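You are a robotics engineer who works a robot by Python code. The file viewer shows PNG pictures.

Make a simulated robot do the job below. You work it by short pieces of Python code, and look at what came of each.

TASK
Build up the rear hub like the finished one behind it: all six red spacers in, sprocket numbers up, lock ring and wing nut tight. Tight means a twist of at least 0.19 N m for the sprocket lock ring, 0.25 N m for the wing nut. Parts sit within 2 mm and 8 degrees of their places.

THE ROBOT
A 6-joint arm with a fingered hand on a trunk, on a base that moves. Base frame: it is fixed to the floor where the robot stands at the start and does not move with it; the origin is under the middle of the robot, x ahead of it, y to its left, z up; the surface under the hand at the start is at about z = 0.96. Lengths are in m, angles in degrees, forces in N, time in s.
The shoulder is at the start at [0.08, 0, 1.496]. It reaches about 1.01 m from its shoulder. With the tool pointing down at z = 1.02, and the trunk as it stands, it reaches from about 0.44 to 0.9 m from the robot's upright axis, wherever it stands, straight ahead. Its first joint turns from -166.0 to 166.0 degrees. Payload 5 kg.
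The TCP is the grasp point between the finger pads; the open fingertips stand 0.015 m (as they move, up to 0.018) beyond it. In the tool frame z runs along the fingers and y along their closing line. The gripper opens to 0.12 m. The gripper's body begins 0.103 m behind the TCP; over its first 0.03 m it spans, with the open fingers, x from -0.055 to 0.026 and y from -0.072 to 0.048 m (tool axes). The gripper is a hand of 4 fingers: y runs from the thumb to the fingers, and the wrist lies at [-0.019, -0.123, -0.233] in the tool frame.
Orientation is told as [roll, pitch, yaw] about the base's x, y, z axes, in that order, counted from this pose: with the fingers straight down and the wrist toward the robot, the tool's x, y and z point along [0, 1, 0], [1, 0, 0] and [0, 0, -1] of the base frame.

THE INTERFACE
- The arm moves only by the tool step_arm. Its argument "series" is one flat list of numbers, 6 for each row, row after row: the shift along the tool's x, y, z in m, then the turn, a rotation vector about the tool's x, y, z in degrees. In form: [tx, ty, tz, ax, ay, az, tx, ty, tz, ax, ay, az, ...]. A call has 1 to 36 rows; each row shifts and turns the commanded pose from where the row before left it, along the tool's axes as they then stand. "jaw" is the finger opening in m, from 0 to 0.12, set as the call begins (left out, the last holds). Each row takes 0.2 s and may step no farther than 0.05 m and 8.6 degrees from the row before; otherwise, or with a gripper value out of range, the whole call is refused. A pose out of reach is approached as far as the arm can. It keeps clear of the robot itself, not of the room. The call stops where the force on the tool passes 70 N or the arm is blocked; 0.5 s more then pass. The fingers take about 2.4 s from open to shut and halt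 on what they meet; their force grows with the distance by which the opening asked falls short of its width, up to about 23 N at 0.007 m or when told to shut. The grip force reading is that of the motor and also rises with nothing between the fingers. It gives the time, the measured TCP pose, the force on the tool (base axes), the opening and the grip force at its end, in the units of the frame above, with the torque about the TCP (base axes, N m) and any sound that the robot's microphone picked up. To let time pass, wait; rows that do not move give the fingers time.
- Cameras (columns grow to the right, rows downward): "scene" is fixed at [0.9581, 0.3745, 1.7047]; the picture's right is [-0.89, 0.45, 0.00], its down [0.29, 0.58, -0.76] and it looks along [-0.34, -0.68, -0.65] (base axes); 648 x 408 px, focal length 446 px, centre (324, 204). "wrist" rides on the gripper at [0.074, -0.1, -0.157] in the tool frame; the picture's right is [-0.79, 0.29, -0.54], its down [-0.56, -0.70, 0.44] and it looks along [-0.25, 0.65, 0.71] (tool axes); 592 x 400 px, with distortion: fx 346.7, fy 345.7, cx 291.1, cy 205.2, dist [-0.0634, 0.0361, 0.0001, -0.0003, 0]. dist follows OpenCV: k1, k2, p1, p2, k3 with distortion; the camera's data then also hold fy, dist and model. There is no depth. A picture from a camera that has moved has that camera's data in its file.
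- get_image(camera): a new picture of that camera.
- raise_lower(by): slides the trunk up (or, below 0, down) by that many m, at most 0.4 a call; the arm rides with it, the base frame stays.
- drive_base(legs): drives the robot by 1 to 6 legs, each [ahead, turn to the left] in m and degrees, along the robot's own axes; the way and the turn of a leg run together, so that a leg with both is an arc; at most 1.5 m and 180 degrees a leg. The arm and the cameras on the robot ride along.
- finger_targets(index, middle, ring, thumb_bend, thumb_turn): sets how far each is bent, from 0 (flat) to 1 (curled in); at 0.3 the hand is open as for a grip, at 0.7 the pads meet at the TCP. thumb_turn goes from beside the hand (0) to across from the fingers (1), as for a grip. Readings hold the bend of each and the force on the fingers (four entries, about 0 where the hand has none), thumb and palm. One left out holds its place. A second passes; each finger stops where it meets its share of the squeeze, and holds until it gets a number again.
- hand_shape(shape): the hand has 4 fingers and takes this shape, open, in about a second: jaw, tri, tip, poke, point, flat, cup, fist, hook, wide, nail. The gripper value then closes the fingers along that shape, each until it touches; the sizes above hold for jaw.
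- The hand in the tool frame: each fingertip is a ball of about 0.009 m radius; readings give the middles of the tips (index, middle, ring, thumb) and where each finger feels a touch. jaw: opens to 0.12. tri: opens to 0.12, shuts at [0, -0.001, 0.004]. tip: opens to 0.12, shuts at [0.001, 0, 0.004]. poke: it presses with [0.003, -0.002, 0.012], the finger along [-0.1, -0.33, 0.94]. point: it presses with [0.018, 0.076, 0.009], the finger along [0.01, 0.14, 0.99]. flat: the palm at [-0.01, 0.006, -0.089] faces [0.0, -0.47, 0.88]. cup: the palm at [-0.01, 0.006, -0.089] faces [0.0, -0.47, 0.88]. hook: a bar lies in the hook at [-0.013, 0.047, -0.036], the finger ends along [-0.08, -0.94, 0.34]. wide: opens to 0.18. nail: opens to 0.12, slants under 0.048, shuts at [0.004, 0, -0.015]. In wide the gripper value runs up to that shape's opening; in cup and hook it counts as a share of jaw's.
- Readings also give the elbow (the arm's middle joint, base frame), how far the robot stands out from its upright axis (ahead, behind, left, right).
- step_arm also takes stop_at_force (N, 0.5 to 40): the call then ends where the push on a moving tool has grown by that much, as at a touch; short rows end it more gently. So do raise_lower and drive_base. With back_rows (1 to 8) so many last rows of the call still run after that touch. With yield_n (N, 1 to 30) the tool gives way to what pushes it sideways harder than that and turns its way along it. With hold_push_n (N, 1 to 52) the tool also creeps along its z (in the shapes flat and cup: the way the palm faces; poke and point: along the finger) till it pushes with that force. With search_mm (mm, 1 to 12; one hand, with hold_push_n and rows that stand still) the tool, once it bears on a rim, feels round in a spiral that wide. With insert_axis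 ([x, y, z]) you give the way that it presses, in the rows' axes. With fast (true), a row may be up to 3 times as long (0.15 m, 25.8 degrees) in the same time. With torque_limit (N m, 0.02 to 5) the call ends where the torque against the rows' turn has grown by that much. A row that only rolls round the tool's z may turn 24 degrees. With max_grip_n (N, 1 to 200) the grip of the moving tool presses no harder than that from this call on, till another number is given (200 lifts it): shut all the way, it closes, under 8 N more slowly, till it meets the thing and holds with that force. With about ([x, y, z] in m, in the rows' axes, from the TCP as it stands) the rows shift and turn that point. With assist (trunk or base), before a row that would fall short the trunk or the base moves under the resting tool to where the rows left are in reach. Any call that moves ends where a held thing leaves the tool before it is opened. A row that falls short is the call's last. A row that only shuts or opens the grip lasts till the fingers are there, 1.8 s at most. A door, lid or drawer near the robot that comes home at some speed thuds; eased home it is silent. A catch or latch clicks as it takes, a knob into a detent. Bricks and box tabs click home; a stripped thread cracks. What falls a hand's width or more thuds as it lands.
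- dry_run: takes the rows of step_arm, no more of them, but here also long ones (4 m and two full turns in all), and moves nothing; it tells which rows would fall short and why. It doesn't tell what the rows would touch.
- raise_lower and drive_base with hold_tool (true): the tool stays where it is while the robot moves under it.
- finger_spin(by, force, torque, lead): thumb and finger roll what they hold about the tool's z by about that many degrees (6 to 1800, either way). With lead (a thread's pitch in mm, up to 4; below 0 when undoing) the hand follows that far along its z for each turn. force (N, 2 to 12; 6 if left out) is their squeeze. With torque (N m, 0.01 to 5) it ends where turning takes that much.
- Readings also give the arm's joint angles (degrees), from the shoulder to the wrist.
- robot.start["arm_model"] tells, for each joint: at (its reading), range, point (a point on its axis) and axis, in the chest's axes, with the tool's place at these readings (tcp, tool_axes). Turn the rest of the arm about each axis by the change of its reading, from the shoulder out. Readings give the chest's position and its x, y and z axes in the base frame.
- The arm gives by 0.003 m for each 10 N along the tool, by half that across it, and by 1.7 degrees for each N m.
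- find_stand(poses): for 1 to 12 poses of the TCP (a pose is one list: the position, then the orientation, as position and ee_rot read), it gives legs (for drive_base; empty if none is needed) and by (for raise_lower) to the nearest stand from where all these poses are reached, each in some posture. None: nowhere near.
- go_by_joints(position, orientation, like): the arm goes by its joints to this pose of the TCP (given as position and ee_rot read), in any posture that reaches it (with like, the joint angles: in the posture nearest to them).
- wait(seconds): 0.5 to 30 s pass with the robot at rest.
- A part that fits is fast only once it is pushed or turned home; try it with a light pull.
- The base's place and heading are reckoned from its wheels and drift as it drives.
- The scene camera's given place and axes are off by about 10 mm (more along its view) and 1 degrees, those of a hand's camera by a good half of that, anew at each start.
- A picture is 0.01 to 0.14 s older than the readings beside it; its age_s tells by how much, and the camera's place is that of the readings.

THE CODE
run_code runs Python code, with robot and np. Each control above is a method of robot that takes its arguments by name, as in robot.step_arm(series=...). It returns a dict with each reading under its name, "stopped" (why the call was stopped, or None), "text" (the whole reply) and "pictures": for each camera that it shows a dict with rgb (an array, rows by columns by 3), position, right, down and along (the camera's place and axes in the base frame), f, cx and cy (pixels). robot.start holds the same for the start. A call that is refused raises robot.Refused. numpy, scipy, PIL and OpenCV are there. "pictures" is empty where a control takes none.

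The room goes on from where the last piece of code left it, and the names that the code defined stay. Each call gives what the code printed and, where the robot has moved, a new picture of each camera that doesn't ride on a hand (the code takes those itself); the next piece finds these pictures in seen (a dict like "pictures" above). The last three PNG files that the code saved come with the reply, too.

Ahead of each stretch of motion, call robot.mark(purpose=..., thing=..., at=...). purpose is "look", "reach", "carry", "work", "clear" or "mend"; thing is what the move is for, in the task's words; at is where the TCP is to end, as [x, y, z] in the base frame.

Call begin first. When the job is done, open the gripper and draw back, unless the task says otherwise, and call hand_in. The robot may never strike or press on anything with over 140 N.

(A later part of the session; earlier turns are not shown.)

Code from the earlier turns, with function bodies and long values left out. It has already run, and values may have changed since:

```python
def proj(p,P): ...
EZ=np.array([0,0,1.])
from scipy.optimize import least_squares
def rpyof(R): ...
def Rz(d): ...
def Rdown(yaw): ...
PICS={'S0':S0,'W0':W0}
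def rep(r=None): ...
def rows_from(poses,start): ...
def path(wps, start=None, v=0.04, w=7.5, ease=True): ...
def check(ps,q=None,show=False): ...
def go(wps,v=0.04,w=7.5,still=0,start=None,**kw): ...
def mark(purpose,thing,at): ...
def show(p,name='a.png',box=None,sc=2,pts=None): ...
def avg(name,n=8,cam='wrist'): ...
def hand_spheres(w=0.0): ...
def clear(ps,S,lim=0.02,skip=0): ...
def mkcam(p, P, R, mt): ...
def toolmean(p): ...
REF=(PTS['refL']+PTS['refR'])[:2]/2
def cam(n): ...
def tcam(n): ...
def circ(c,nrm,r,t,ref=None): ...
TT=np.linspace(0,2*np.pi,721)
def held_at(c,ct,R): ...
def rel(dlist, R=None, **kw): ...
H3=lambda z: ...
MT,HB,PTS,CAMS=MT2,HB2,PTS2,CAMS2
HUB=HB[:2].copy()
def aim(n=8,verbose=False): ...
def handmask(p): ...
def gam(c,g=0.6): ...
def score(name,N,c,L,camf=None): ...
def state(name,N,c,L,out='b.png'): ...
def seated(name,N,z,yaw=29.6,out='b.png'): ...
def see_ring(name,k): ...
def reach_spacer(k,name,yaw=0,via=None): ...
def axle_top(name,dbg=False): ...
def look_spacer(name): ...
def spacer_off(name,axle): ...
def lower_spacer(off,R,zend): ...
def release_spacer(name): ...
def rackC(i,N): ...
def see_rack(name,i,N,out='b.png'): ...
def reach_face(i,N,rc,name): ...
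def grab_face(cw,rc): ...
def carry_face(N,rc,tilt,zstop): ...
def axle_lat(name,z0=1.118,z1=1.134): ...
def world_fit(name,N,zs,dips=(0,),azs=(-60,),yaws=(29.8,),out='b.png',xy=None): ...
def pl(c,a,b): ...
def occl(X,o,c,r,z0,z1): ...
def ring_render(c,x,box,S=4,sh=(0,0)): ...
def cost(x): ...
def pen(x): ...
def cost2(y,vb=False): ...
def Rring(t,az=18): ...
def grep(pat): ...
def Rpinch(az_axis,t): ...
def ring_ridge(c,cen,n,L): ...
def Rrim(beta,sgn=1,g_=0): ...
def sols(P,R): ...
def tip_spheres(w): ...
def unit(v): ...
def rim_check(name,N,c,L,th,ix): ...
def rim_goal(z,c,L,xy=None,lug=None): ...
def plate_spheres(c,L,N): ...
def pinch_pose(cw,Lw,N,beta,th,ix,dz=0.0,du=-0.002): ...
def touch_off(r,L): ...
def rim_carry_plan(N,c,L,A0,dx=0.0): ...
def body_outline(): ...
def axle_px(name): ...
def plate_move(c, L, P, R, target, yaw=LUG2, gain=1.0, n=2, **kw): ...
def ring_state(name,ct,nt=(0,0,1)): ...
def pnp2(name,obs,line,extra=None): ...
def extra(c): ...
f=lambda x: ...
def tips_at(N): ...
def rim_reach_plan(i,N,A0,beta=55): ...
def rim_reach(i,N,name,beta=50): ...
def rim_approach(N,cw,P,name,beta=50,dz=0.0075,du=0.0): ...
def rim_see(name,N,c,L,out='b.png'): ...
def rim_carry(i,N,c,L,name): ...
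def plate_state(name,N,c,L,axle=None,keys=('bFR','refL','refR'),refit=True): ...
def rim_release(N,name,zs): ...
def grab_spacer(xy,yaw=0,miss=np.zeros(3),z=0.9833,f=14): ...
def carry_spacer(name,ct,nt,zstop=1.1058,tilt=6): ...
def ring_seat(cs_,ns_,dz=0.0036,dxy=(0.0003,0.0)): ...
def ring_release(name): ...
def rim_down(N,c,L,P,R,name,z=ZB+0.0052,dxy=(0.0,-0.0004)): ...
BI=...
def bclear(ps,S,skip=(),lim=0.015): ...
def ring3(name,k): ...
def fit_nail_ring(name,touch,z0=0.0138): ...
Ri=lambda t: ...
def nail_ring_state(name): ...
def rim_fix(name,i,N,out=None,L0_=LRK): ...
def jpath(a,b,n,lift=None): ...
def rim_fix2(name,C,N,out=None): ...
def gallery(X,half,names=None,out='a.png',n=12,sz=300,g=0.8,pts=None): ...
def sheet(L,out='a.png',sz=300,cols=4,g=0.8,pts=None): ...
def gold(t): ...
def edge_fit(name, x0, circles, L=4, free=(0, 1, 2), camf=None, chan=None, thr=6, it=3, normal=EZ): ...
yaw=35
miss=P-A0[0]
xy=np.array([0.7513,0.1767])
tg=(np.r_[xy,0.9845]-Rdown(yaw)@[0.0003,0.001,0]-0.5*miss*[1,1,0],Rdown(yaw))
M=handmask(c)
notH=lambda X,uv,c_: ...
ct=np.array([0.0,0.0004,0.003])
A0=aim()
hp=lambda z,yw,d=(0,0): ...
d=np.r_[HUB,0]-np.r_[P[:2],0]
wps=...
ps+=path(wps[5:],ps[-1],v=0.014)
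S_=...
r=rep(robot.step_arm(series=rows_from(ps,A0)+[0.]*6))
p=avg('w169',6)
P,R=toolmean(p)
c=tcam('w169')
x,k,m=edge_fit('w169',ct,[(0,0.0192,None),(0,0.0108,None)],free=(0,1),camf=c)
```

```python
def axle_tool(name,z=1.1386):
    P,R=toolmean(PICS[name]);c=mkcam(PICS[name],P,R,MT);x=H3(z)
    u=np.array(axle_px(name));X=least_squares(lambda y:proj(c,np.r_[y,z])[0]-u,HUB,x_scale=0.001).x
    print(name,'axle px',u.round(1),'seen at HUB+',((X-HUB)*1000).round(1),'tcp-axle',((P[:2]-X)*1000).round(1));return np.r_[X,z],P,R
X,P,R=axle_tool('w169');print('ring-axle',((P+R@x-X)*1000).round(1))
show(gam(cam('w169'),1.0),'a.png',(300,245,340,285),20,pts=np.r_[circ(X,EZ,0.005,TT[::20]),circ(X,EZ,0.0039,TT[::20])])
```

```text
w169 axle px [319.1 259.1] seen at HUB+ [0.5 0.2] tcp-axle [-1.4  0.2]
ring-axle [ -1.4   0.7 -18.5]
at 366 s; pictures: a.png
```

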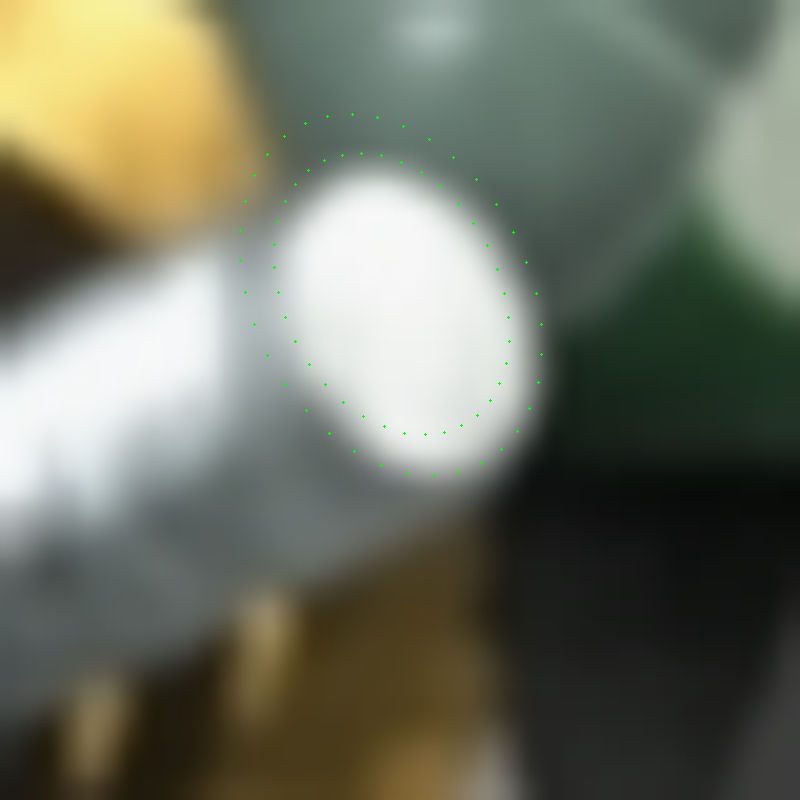

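```python
def axle_fit(name,z=1.1386,out=None):
    P,R=toolmean(PICS[name]);c=mkcam(PICS[name],P,R,MT);u=np.array(axle_px(name));X=least_squares(lambda y:proj(c,np.r_[y,z])[0]-u,HUB,x_scale=0.001).x
    X,k,m=edge_fit(name,np.r_[X,z],[(0,0.0042,None)],L=3,free=(0,1),camf=c,thr=4)
    print(name,'axle seen at HUB+',((X[:2]-HUB)*1000).round(1),'tcp-axle',((P-X)*1000).round(1),k,round(m,2))
    if out: u=proj(c,X)[0].astype(int);show(c,out,(u[0]-20,u[1]-20,u[0]+20,u[1]+20),15,pts=circ(X,EZ,0.0042,TT[::20]))
    return X,P,R
X,P,R=axle_fit('w169');o=(P+R@x-X);print('ring-axle',(o*1000).round(1));A0=aim();print('now-aim',(P-A0[0])*1000)
d=-o[:2]*0.8
r=rel([[d[0]*0.5,d[1]*0.5,-0.003],[d[0]*0.5,d[1]*0.5,-0.003],[0,0,-0.002],[0,0,-0.002],[0,0,-0.0015],[0,0,-0.0015]],A0[1],stop_at_force=3);print(r['fingertips'],r.get('touch'))
def ring_look(name):
    p=avg(name,6);P,R=toolmean(p);c=tcam(name)
    x,k,m=edge_fit(name,ct,[(0,0.0192,None),(0,0.0108,None)],free=(0,1),camf=c);X,P,R=axle_fit(name);print('ring in hand',x,k,round(m,2),'ring-axle',((P+R@x-X)*1000).round(1))
    show(gam(cam(name),0.8),'a.png',(200,190,360,350),6,pts=np.r_[circ(P+R@x,EZ,0.0192,TT[::10]),circ(X,EZ,0.0042,TT[::20])])
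    avg('Stmp',6,'scene');show(gam(cam('Stmp'),0.8),'c.png',(266,174,316,224),18);return x,X,P,R
x,X,P,R=ring_look('w170')
```

```text
w169 axle seen at HUB+ [ 0.8 -0.6] tcp-axle [ -1.8   1.  -15.6] 90 0.15
ring-axle [ -1.8   1.5 -18.5]
now-aim [-0.7996  1.241   1.4393]
t 367.4 P [ 0.7612 -0.0152  1.1184] rpy [ 0.  -0.2 57. ] F [-0.4 -0.5  0.1] T [-0.01  -0.026  0.04 ] w 0.0316 gf 13.4 ff [6.4, 5.7, 0.0, 0.0, 12.4, 0.0] q [21.0, 19.6, 0.0, 105.6, 39.3, -111.0, -58.8] stop stopped in row 4: the force on the tool changed by as much as was asked; the commanded pose now lies on the row's line, as far along as the tool got 
[[0.0125, 0.0244, 0.0045], [-0.0113, 0.0245, 0.0055], [-0.0326, -0.005, -0.0783], [0.0015, -0.0269, 0.0041]] [[0.0085, 0.0181, 0.0051], [-0.0082, 0.0182, 0.0053], None, [0.0009, -0.0191, 0.0045]]
w170 axle seen at HUB+ [1.1 0. ] tcp-axle [ -1.6  -0.3 -20.4] 90 0.19
ring in hand [ 0.0005 -0.0009  0.003 ] 153 0.65 ring-axle [ -2.5  -0.8 -23.4]
at 367 s; pictures: scene, a.png, c.png
```

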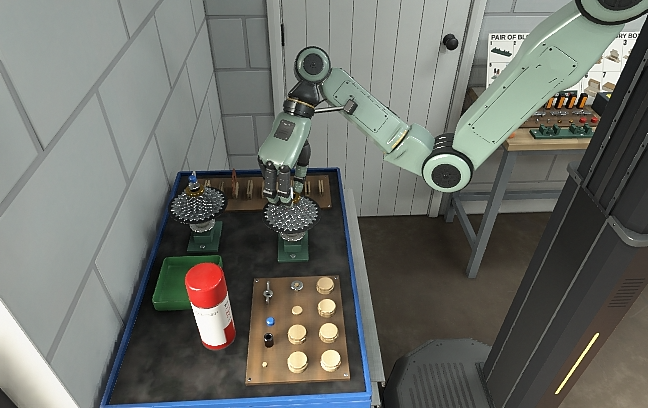

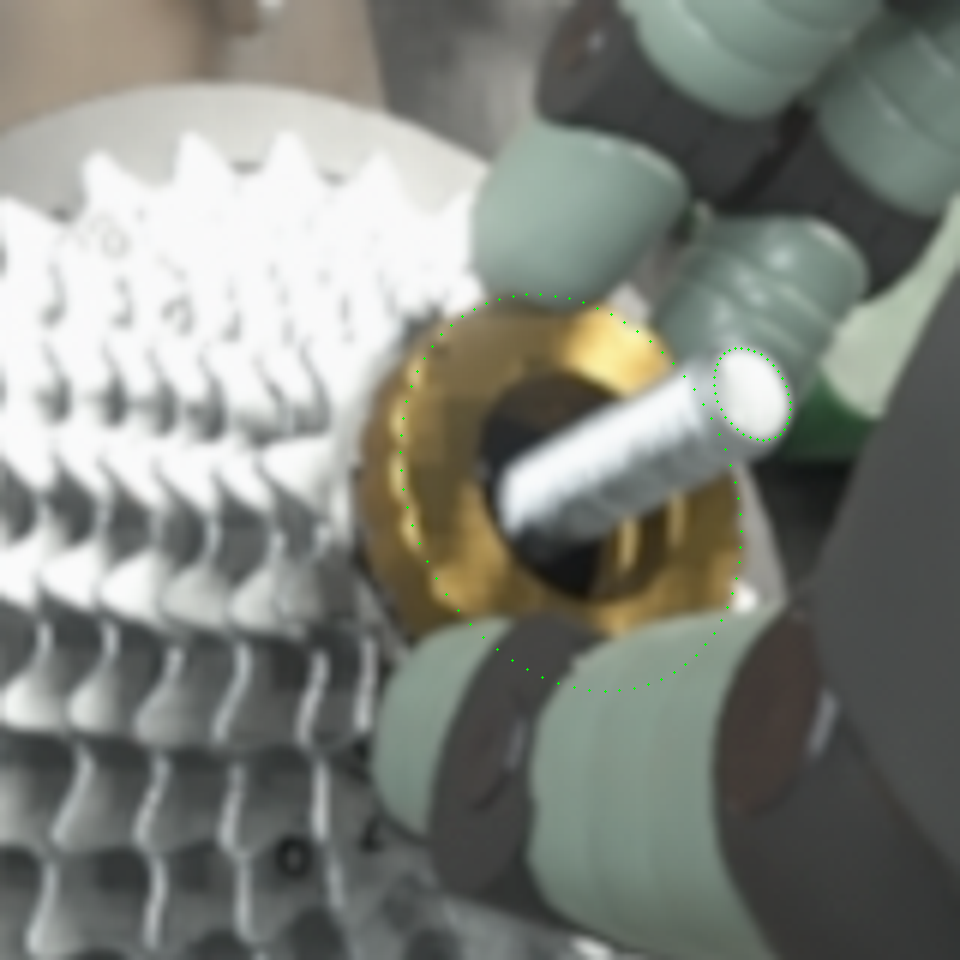

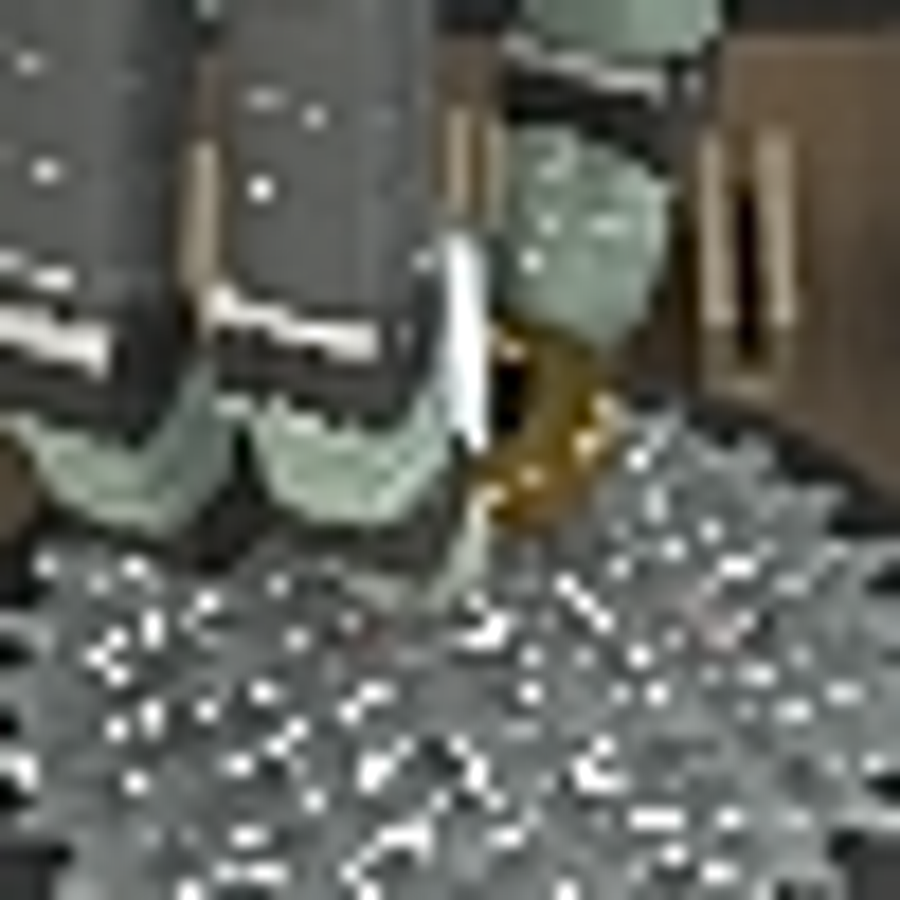

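```python
s=avg('Stmp',16,'scene');c=cam('Stmp')
im=c['rgb'].astype(float);Y=np.clip((im[...,0]-im[...,2])*4,0,255).astype(np.uint8)
pts=np.r_[circ(H3(1.114),EZ,0.0195,TT[::8]),circ(H3(1.107),EZ,0.0195,TT[::16]),circ(H3(1.114),EZ,0.0108,TT[::16]),circ(H3(1.1386),EZ,0.005,TT[::30])]
show(gam(c,0.8),'a.png',(278,182,308,212),30,pts=pts)
c2_=dict(c);c2_['rgb']=np.dstack([Y,Y,Y]);show(c2_,'b.png',(278,182,308,212),30,pts=pts)
u=proj(c,np.r_[REF,1.11])[0].astype(int)
show(gam(c,0.8),'c.png',(u[0]-18,u[1]-22,u[0]+18,u[1]+14),25,pts=np.r_[circ(np.r_[REF,1.11],EZ,0.0195,TT[::8]),circ(np.r_[REF,1.103],EZ,0.0195,TT[::16])])
```

```text
at 367 s; pictures: a.png, b.png, c.png
```

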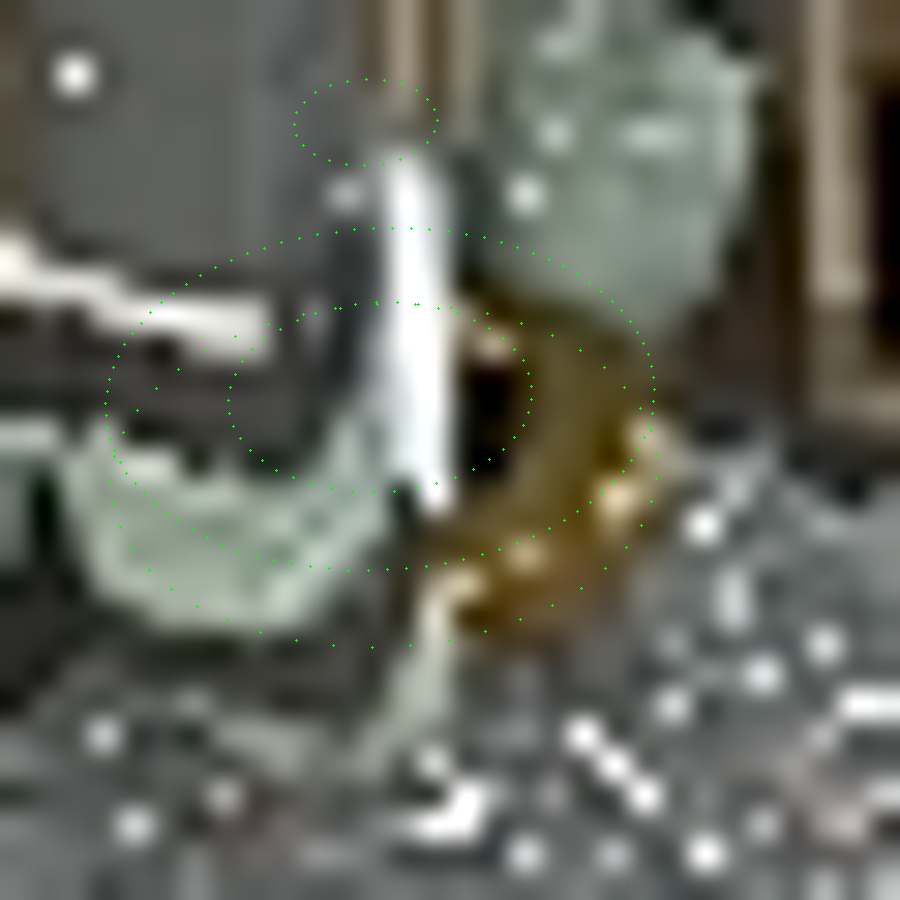

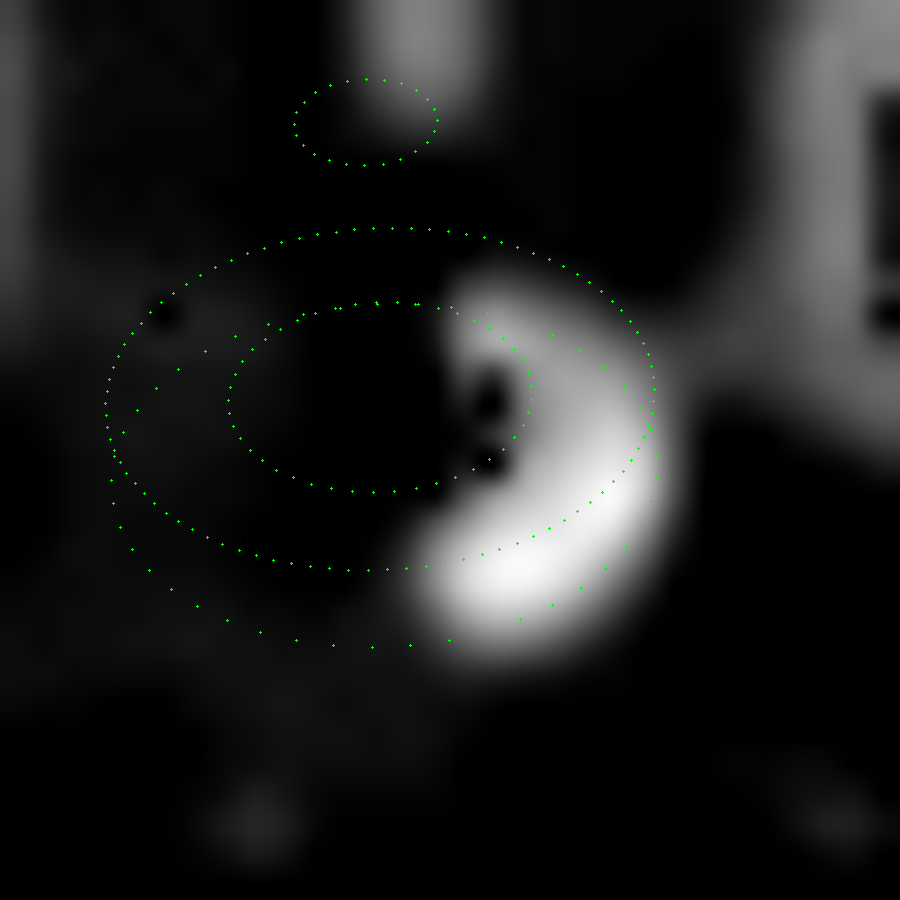

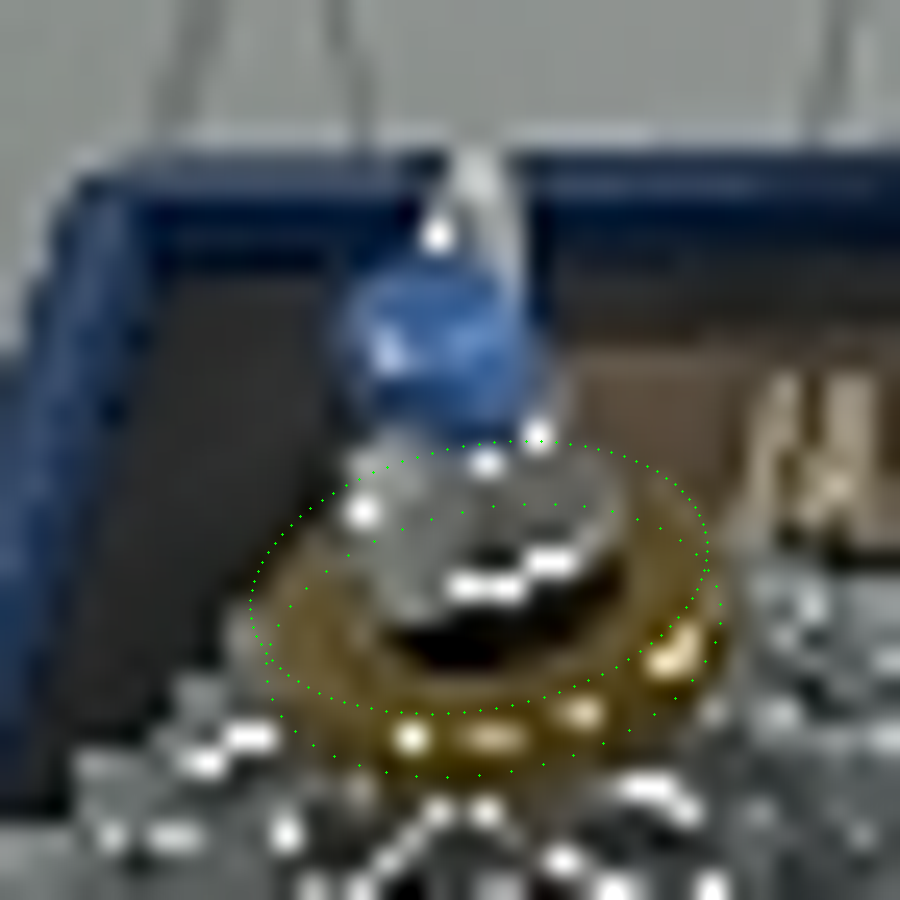

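```python
A0=aim();print('aim-HUB',(A0[0][:2]-HUB)*1000,A0[0][2],rpyof(A0[1]))
def turn_rows(A0,y0,y1,step,dxy=lambda y:np.zeros(2),dz=0.0,ease=True):
    n=int(np.ceil(abs(y1-y0)/step))+(1 if ease else 0);wt=np.ones(n)
    if ease and n>3: wt[0]=0.5;wt[-1]=0.5
    t=np.cumsum(wt)/wt.sum()
    return [(A0[0]+np.r_[dxy(y0+(y1-y0)*s)-dxy(y0),dz*s],Rz((y1-y0)*s)@A0[1]) for s in t]
cor=lambda y:np.array([np.interp(y,[-20,45,57],[-0.002,0.0004,0]),0.0])
ps=turn_rows(A0,57,-63,8.2,cor);assert check(ps)
mark('work','lock ring',H3(1.117))
r=rep(robot.step_arm(series=rows_from(ps,A0)+[0.]*6,hold_push_n=4,torque_limit=0.2));print(r['fingertips'],r.get('touch'));print(r['text'][:600])
x,X,P,R=ring_look('w171')
```

```text
aim-HUB [ 1.0968 -2.2919] 1.1167871750301865 [ 0.0065  0.0163 57.0013]
rows 16 margin [143.  73.  23. 126.   6. 116.] err 0.0 maxstep [3. 2. 3. 6. 3. 8.] end [  -6.   13.  115.  -36. -109.   51.]
t 370.9 P [ 0.7629 -0.0135  1.1151] rpy [  0.2   0.  -62.8] F [-0.   2.6  2.7] T [ 0.025 -0.033  0.03 ] w 0.0324 gf 14.1 ff [6.7, 5.2, 0.0, 0.0, 13.6, 0.0] q [-6.1, 13.1, 0.0, 115.3, -36.3, -109.0, 50.8] stop None 
[[0.0105, 0.0239, 0.0047], [-0.0124, 0.0239, 0.0043], [-0.0326, -0.005, -0.0783], [-0.0005, -0.0253, 0.0027]] [[0.009, 0.0183, 0.0053], [-0.0094, 0.0183, 0.0035], None, [0.0006, -0.0186, 0.0023]]
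clock: 370.9
position: [0.6931, -0.319, 1.1151]
ee_rot: [0.2, 0.0, -86.5]
ft_force: [1.0, 2.4, 2.7]
ft_torque: [0.01, -0.04, 0.03]
width: 0.0324
gripper_force: 14.1
shape: tri
bend: [0.6, 0.6, 1.0, 0.59, 1.0]
finger forces: [6.7, 5.2, 0.0, 0.0, 13.6, 0.0]
fingertips: [[0.0105, 0.0239, 0.0047], [-0.0124, 0.0239, 0.0043], [-0.0326, -0.005, -0.0783], [-0.0005, -0.0253, 0.0027]]
touch: [[0.009, 0.0183, 0.0053], [-0.0094, 0.0183, 0.0035], -, [0.0006, -0.0186, 0.0023]]
joint angles: [-6.1, 13.1, 0.0, 115.3, -36.3, -109.0, 50.8]
elbow: [0.3867, -0.1107, 1.1665]
joints allow a turn about the tool's z 
w171 axle seen at HUB+ [-0.4 -1. ] tcp-axle [  0.8   0.5 -23. ] 78 0.23
ring in hand [-0.0002 -0.0001  0.003 ] 143 0.57 ring-axle [  0.6   0.5 -26. ]
at 371 s; pictures: scene, a.png, c.png
```

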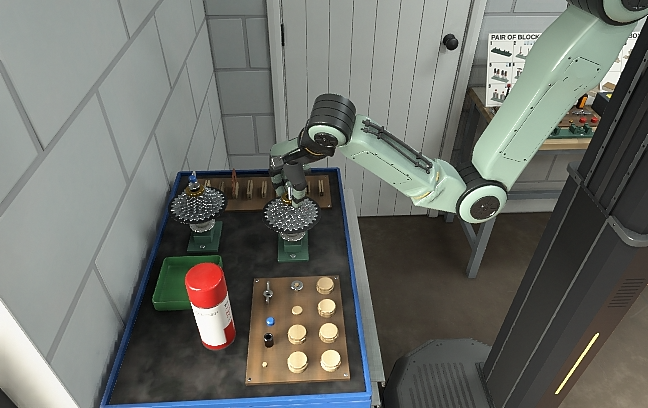

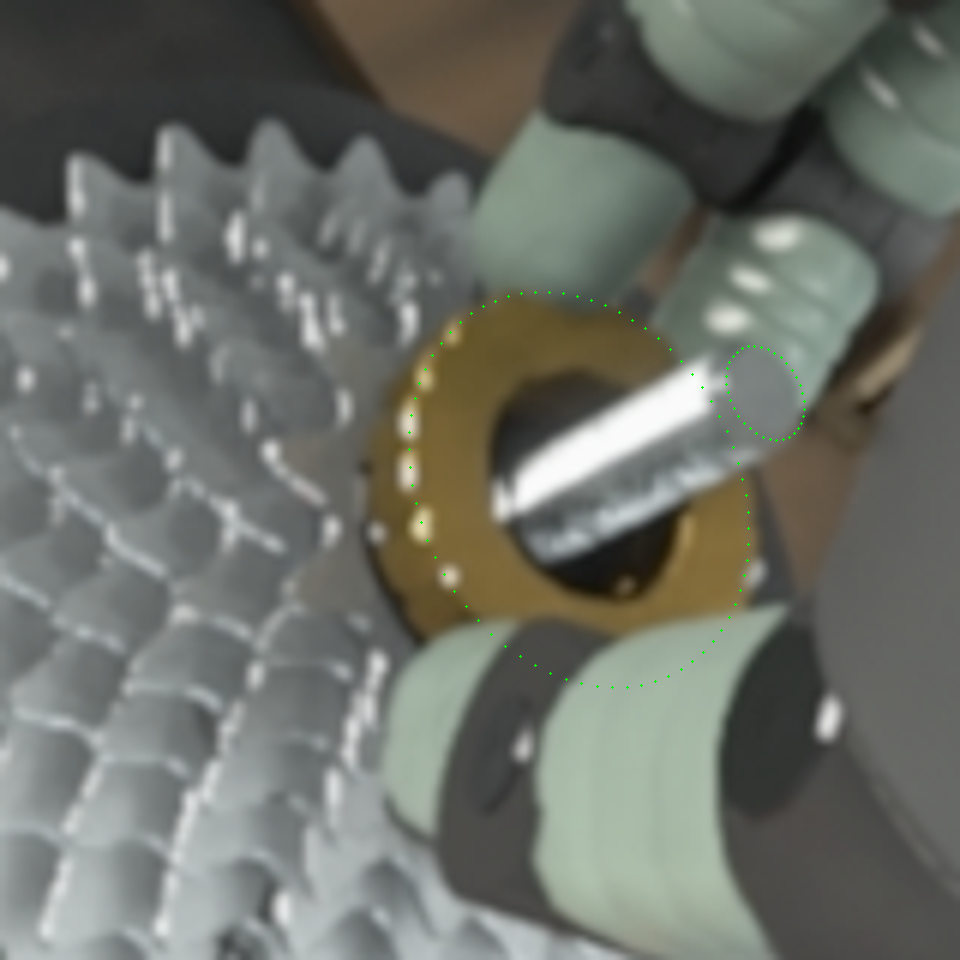

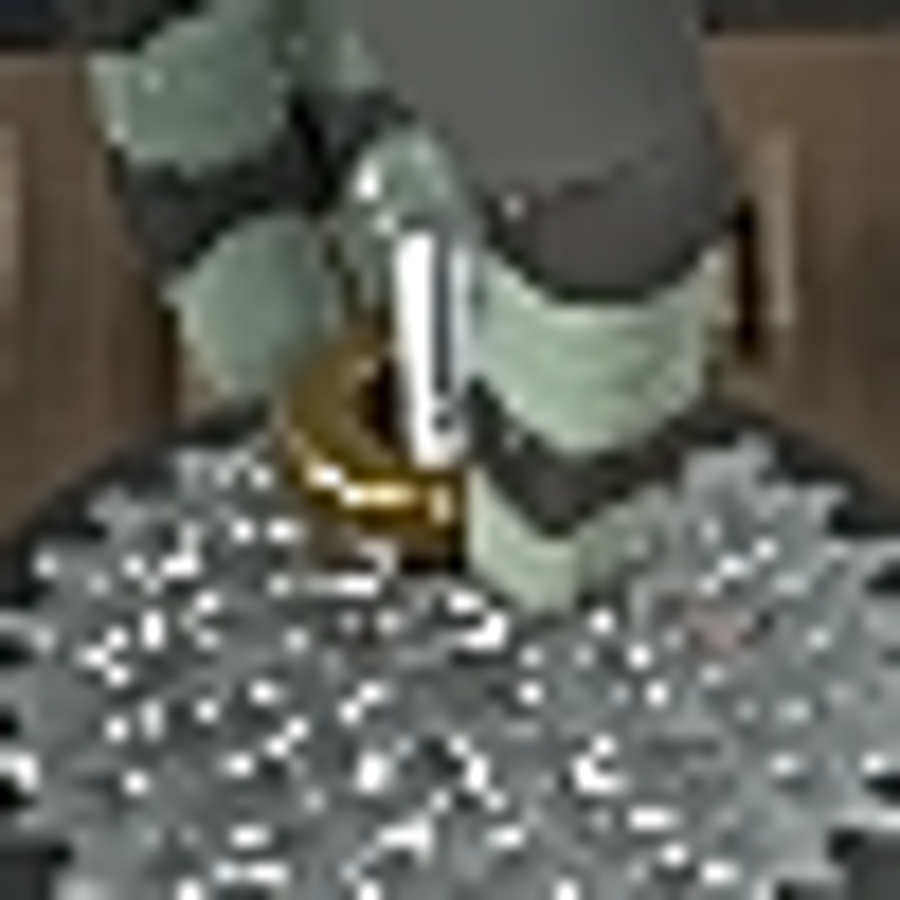

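```python
A0=aim();print('aim-HUB',(A0[0][:2]-HUB)*1000,A0[0][2],rpyof(A0[1]))
def roll(total,step=22):
    # pure rolls about the tool's z, eased at both ends; total>0 is clockwise from above
    n=int(np.ceil(abs(total)/step))+1;wt=np.ones(n);wt[0]=wt[-1]=0.5
    return sum([[0.,0.,0.,0.,0.,float(total*w/wt.sum())] for w in wt],[])
def shift_row(d,R): return [float(a) for a in R.T@np.array(d,float)]+[0.,0.,0.]
def back_and_grip(yaw_to,xy,z,jaw=0.044,f=14):
    A0=aim();y=rpyof(A0[1])[2]
    rows=[0.]*6+shift_row(np.r_[xy,z]-A0[0],A0[1])+roll(y-yaw_to)
    r=rep(robot.step_arm(series=rows,jaw=jaw))
    r=rep(robot.step_arm(series=[0.]*12,jaw=0.0,max_grip_n=f));print(r.get('touch'));return r
r=back_and_grip(60,HUB+[0.0012,-0.0018],1.1155)
x,X,P,R=ring_look('w172')
```

```text
aim-HUB [-0.2612 -0.515 ] 1.114435413908102 [  0.0018  -0.0003 -62.9844]
t 374.2 P [ 0.7617 -0.0161  1.1166] rpy [-0.4 -0.1 60. ] F [-1.  -0.1 -0.5] T [-0.004  0.009 -0.02 ] w 0.0445 gf 0.1 ff [0.0, 0.0, 0.1, 0.1, 0.1, 0.0] q [21.1, 20.2, 0.0, 104.5, 39.9, -111.9, -61.5] stop None 
t 375.5 P [ 0.7622 -0.0162  1.1162] rpy [-0.2  0.  59.9] F [ 0.6 -0.3  0.1] T [-0.034 -0.048 -0.01 ] w 0.0309 gf 9.9 ff [4.0, 2.4, 0.1, 0.0, 6.6, 0.0] q [21.1, 20.3, 0.0, 104.4, 39.8, -111.8, -61.3] stop None 
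[[0.0104, 0.0191, 0.0048], [-0.0083, 0.0169, 0.0037], None, [0.001, -0.0201, 0.0024]]
w172 axle seen at HUB+ [1.1 0.2] tcp-axle [ -0.2  -1.2 -22.3] 90 0.17
ring in hand [0.0014 0.0009 0.003 ] 149 0.49 ring-axle [ -1.    0.3 -25.3]
at 375 s; pictures: scene, a.png, c.png
```

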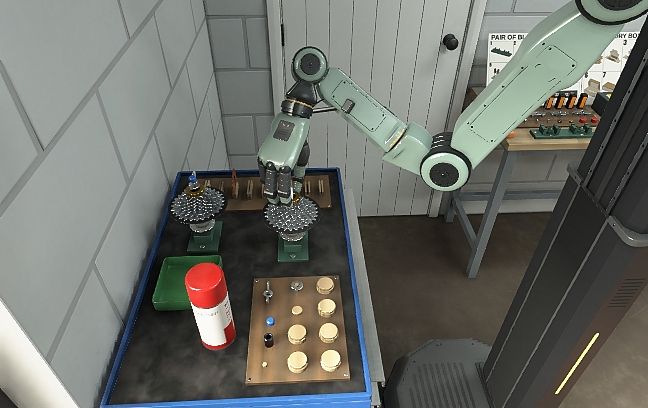

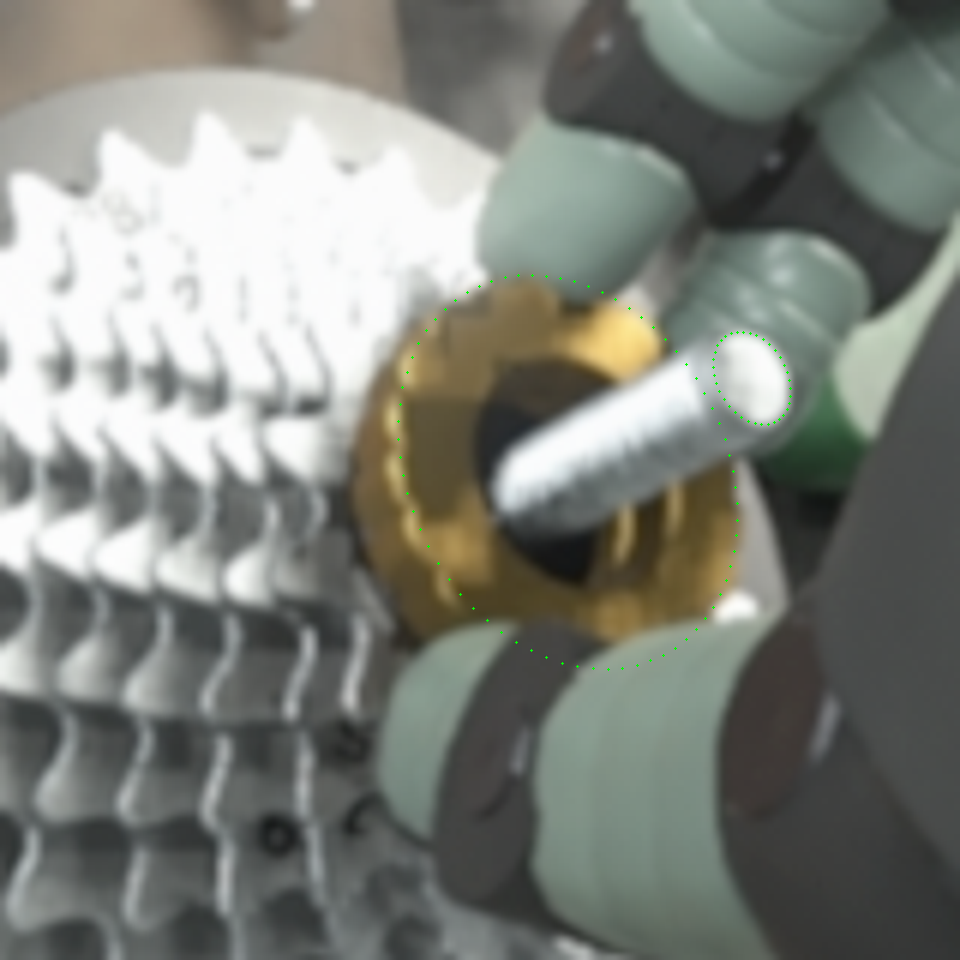

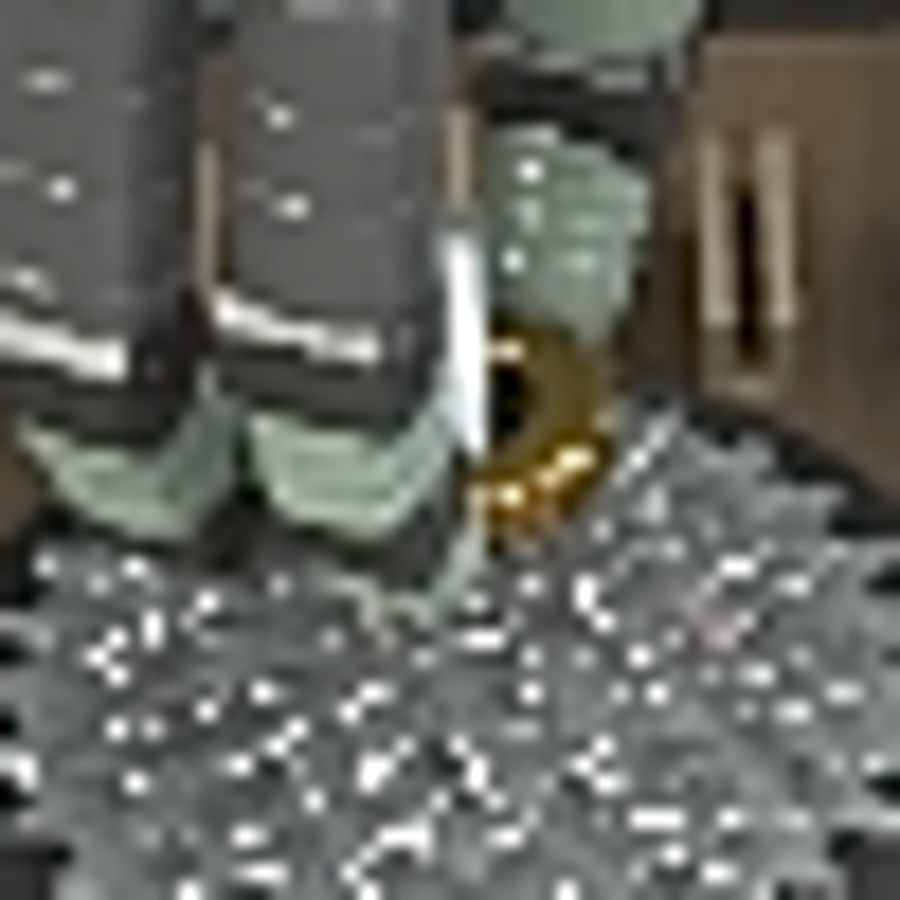

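```python
def ring_z(name):
    X,P,R=axle_fit(name);c=mkcam(PICS[name],P,R,MT)
    x,k,m=edge_fit(name,np.r_[X[:2],1.111],[(0,0.0192,None),(0,0.0108,None)],L=5,free=(2,),camf=c);print(name,'ring top %.4f'%x[2],k,round(m,2),'in tool',R.T@(x-P));return x
def stroke(total=125,d=(0,0,0),push=3,lim=0.2,step=16):
    A0=aim();rows=(shift_row(d,A0[1]) if np.any(d) else [])+roll(total,step)
    kw=dict(hold_push_n=push) if push else {}
    r=rep(robot.step_arm(series=rows,torque_limit=lim,**kw));print(r.get('touch'));return r
r=stroke(126,(-0.0007,0.0008,0))
p=avg('w173',6)
for n in ('w170','w171','w172','w173'): x=ring_z(n)
show(gam(cam('w173'),0.8),'a.png',(200,190,360,350),6,pts=np.r_[circ(x,EZ,0.0192,TT[::10])])
print((aim()[0]-H3(0))*1000)
```

```text
t 378.4 P [ 0.7613 -0.0157  1.1148] rpy [  0.2  -0.5 -65.9] F [-2.2 -0.1  4.3] T [-0.022  0.001  0.05 ] w 0.0268 gf 14.2 ff [8.6, 5.8, 0.0, 0.1, 11.9, 0.1] q [-6.7, 13.5, 0.0, 114.2, -38.0, -109.9, 53.8] stop None 
[[0.0098, 0.0179, 0.007], [-0.0101, 0.0156, 0.004], None, [-0.0008, -0.0202, 0.0032]]
w170 axle seen at HUB+ [1.1 0. ] tcp-axle [ -1.6  -0.3 -20.4] 90 0.19
w170 ring top 1.1124 154 0.95 in tool [-0.0012  0.0011  0.0059]
w171 axle seen at HUB+ [-0.4 -1. ] tcp-axle [  0.8   0.5 -23. ] 78 0.23
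w171 ring top 1.1118 144 0.6 in tool [-0.0009  0.      0.0037]
w172 axle seen at HUB+ [1.1 0.2] tcp-axle [ -0.2  -1.2 -22.3] 90 0.17
w172 ring top 1.1120 155 0.9 in tool [0.0004 0.0011 0.0044]
w173 axle seen at HUB+ [ 0.2 -1.3] tcp-axle [ -0.4  -0.9 -23.8] 76 0.22
w173 ring top 1.1121 139 0.67 in tool [ 0.0007 -0.0007  0.0027]
[   0.5624   -1.1191 1113.1053]
at 378 s; pictures: scene, a.png
```

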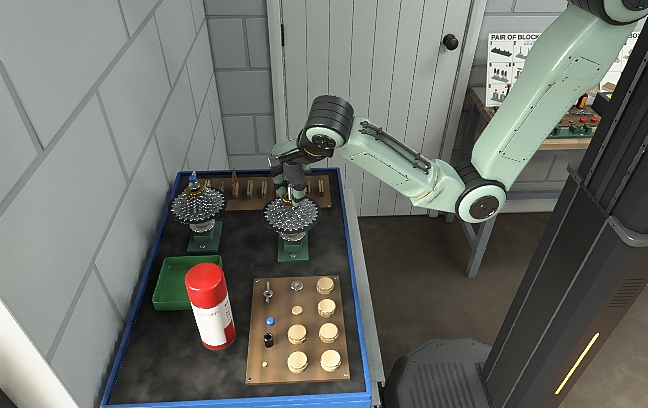

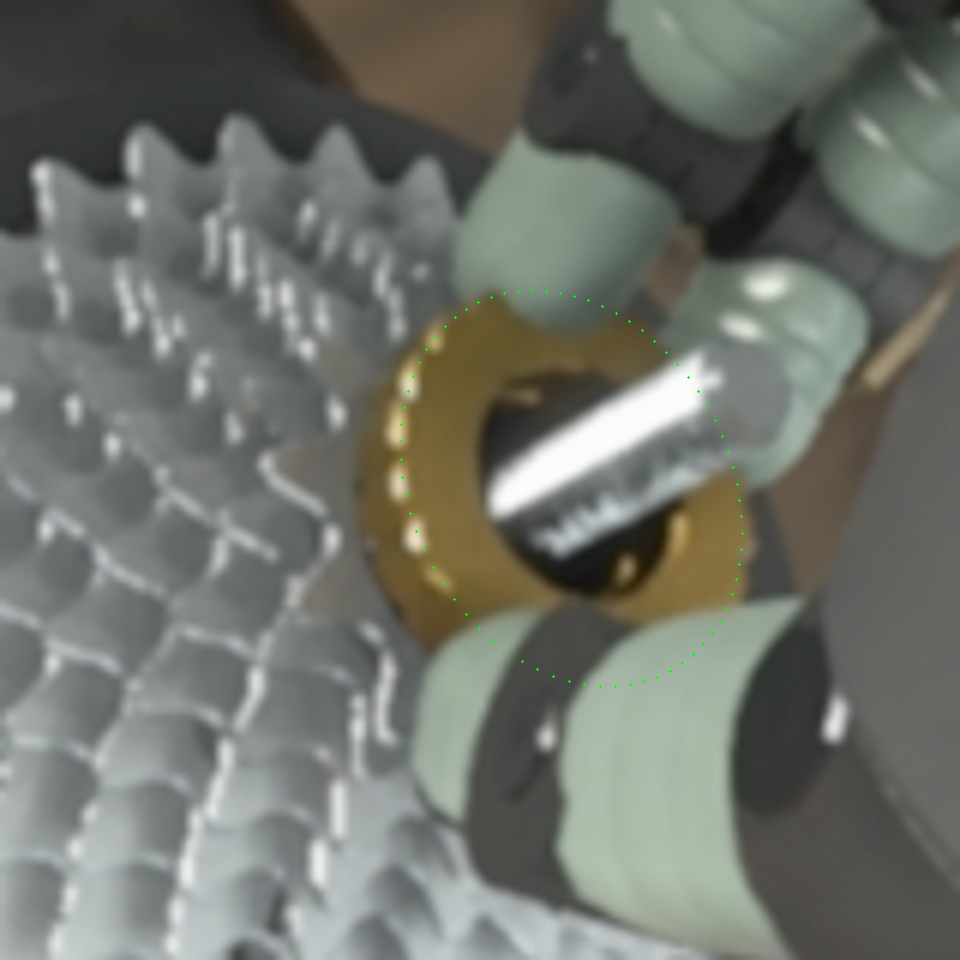

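```python
print(r['text'])
r=rep(robot.wait(seconds=0.5));print(r['fingertips'],r.get('touch'),r.get('mean force'))
s=avg('Stmp',12,'scene');c=cam('Stmp')
pts=np.r_[circ(H3(1.112),EZ,0.0195,TT[::8]),circ(H3(1.105),EZ,0.0195,TT[::16]),circ(H3(1.1386),EZ,0.005,TT[::30])]
show(gam(c,0.8),'a.png',(272,182,308,212),28,pts=pts)
```

```text
clock: 378.4
position: [0.6908, -0.3204, 1.1148]
ee_rot: [0.2, -0.5, -89.6]
ft_force: [-2.1, 0.8, 4.3]
ft_torque: [-0.02, 0.01, 0.05]
width: 0.0268
gripper_force: 14.2
shape: tri
bend: [0.63, 0.64, 1.0, 0.59, 1.0]
finger forces: [8.6, 5.8, 0.0, 0.1, 11.9, 0.1]
fingertips: [[0.0121, 0.0202, 0.0048], [-0.0121, 0.0183, 0.0042], [-0.033, -0.0048, -0.0767], [-0.0026, -0.0246, 0.0028]]
touch: [[0.0098, 0.0179, 0.007], [-0.0101, 0.0156, 0.004], -, [-0.0008, -0.0202, 0.0032]]
joint angles: [-6.7, 13.5, 0.0, 114.2, -38.0, -109.9, 53.8]
elbow: [0.3894, -0.1088, 1.1693]
joints allow a turn about the tool's z of: [10.0, -130.0]
trunk travel left (down, up): [-0.835, 0.005]
robot x, y, heading: [0.188, -0.0406, -23.7]
stands out: [0.617, 0.296, 0.338, 0.338]
chest position: [0.1887, -0.039, 1.5562]
chest axes: [[0.9162, -0.4008, 0.0006], [0.4008, 0.9162, -0.0003], [-0.0004, 0.0005, 1.0]]
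t 378.9 P [ 0.7614 -0.0158  1.1148] rpy [  0.1  -0.5 -65.9] F [-1.9 -0.6  4.9] T [-0.033 -0.025  0.07 ] w 0.0268 gf 14.2 ff [8.6, 5.6, 0.0, 0.0, 12.0, 0.1] q [-6.7, 13.6, 0.0, 114.1, -38.1, -110.0, 53.7] stop None 
[[0.0121, 0.0202, 0.0048], [-0.0121, 0.0183, 0.0042], [-0.033, -0.0048, -0.0767], [-0.0026, -0.0246, 0.0028]] [[0.01, 0.0184, 0.0074], [-0.0092, 0.016, 0.0045], None, [-0.0007, -0.0201, 0.0031]] [-1.6, 1.42, 4.57]
at 379 s; pictures: scene, a.png
```

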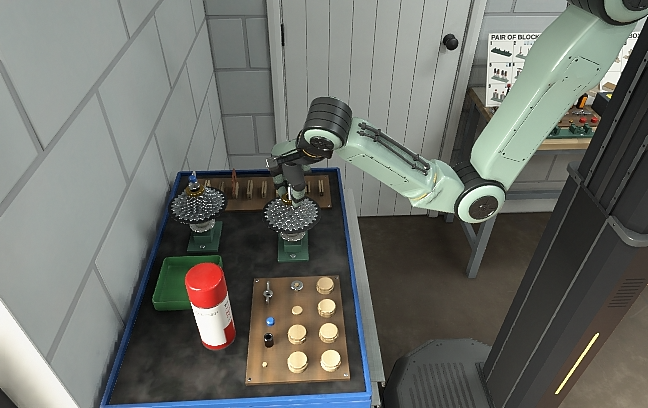

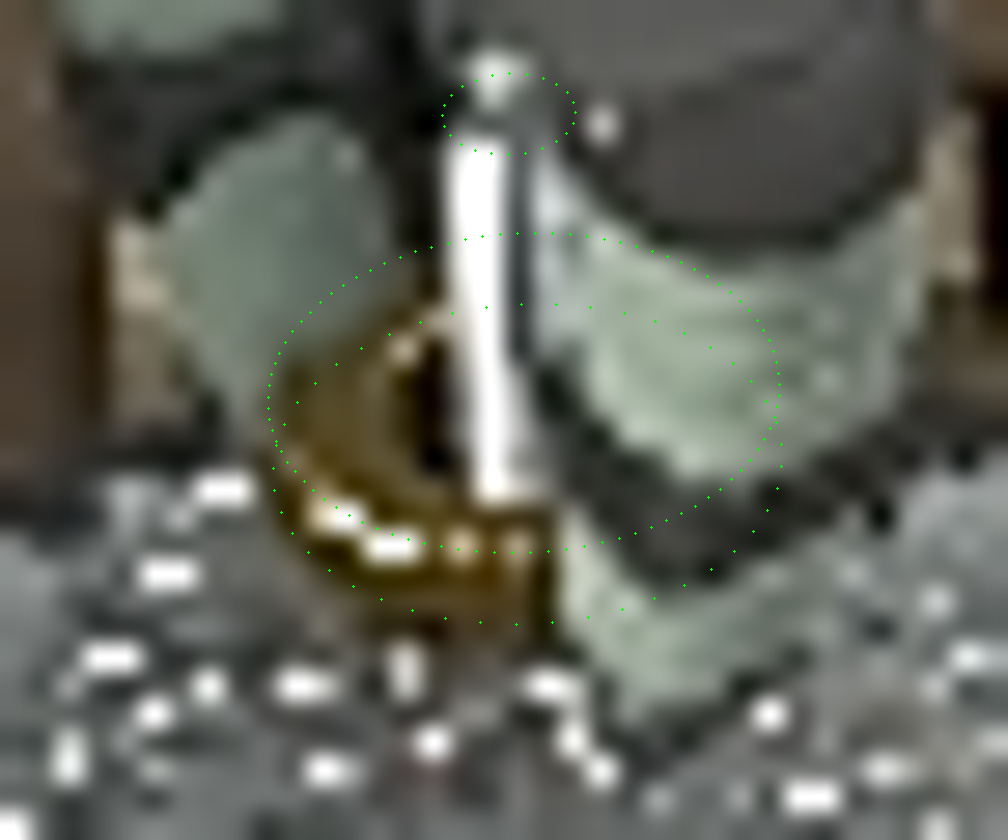

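```python
p=avg('w174',6);P,R=toolmean(p);T=np.array(r['fingertips'])
def ball_pts(c,C,rad=0.009):
    d=unit(C-c['position']);return circ(C,d,rad,TT[::20])
cw_=cam('w174');pts=np.concatenate([ball_pts(cw_,P+R@T[i]) for i in (0,1,3)]+[np.array([P+R@np.array(t) for t in r['touch'] if t is not None])])
show(gam(cw_,0.8),'a.png',(240,190,370,320),7.5,pts=np.r_[pts,circ(x,EZ,0.0195,TT[::10])])
c=cam('Stmp');pts=np.concatenate([ball_pts(c,P+R@T[i]) for i in (0,1,3)])
show(gam(c,0.8),'b.png',(268,172,318,216),20,pts=np.r_[pts,circ(H3(1.112),EZ,0.0195,TT[::8])])
T0=np.array(PICS['w171']['tips']);P0,R0_=toolmean(PICS['w171']);cw_=cam('w171')
show(gam(cw_,0.8),'c.png',(240,190,370,320),7.5,pts=np.concatenate([ball_pts(cw_,P0+R0_@T0[i]) for i in (0,1,3)]))
```

```text
at 379 s; pictures: a.png, b.png, c.png
```

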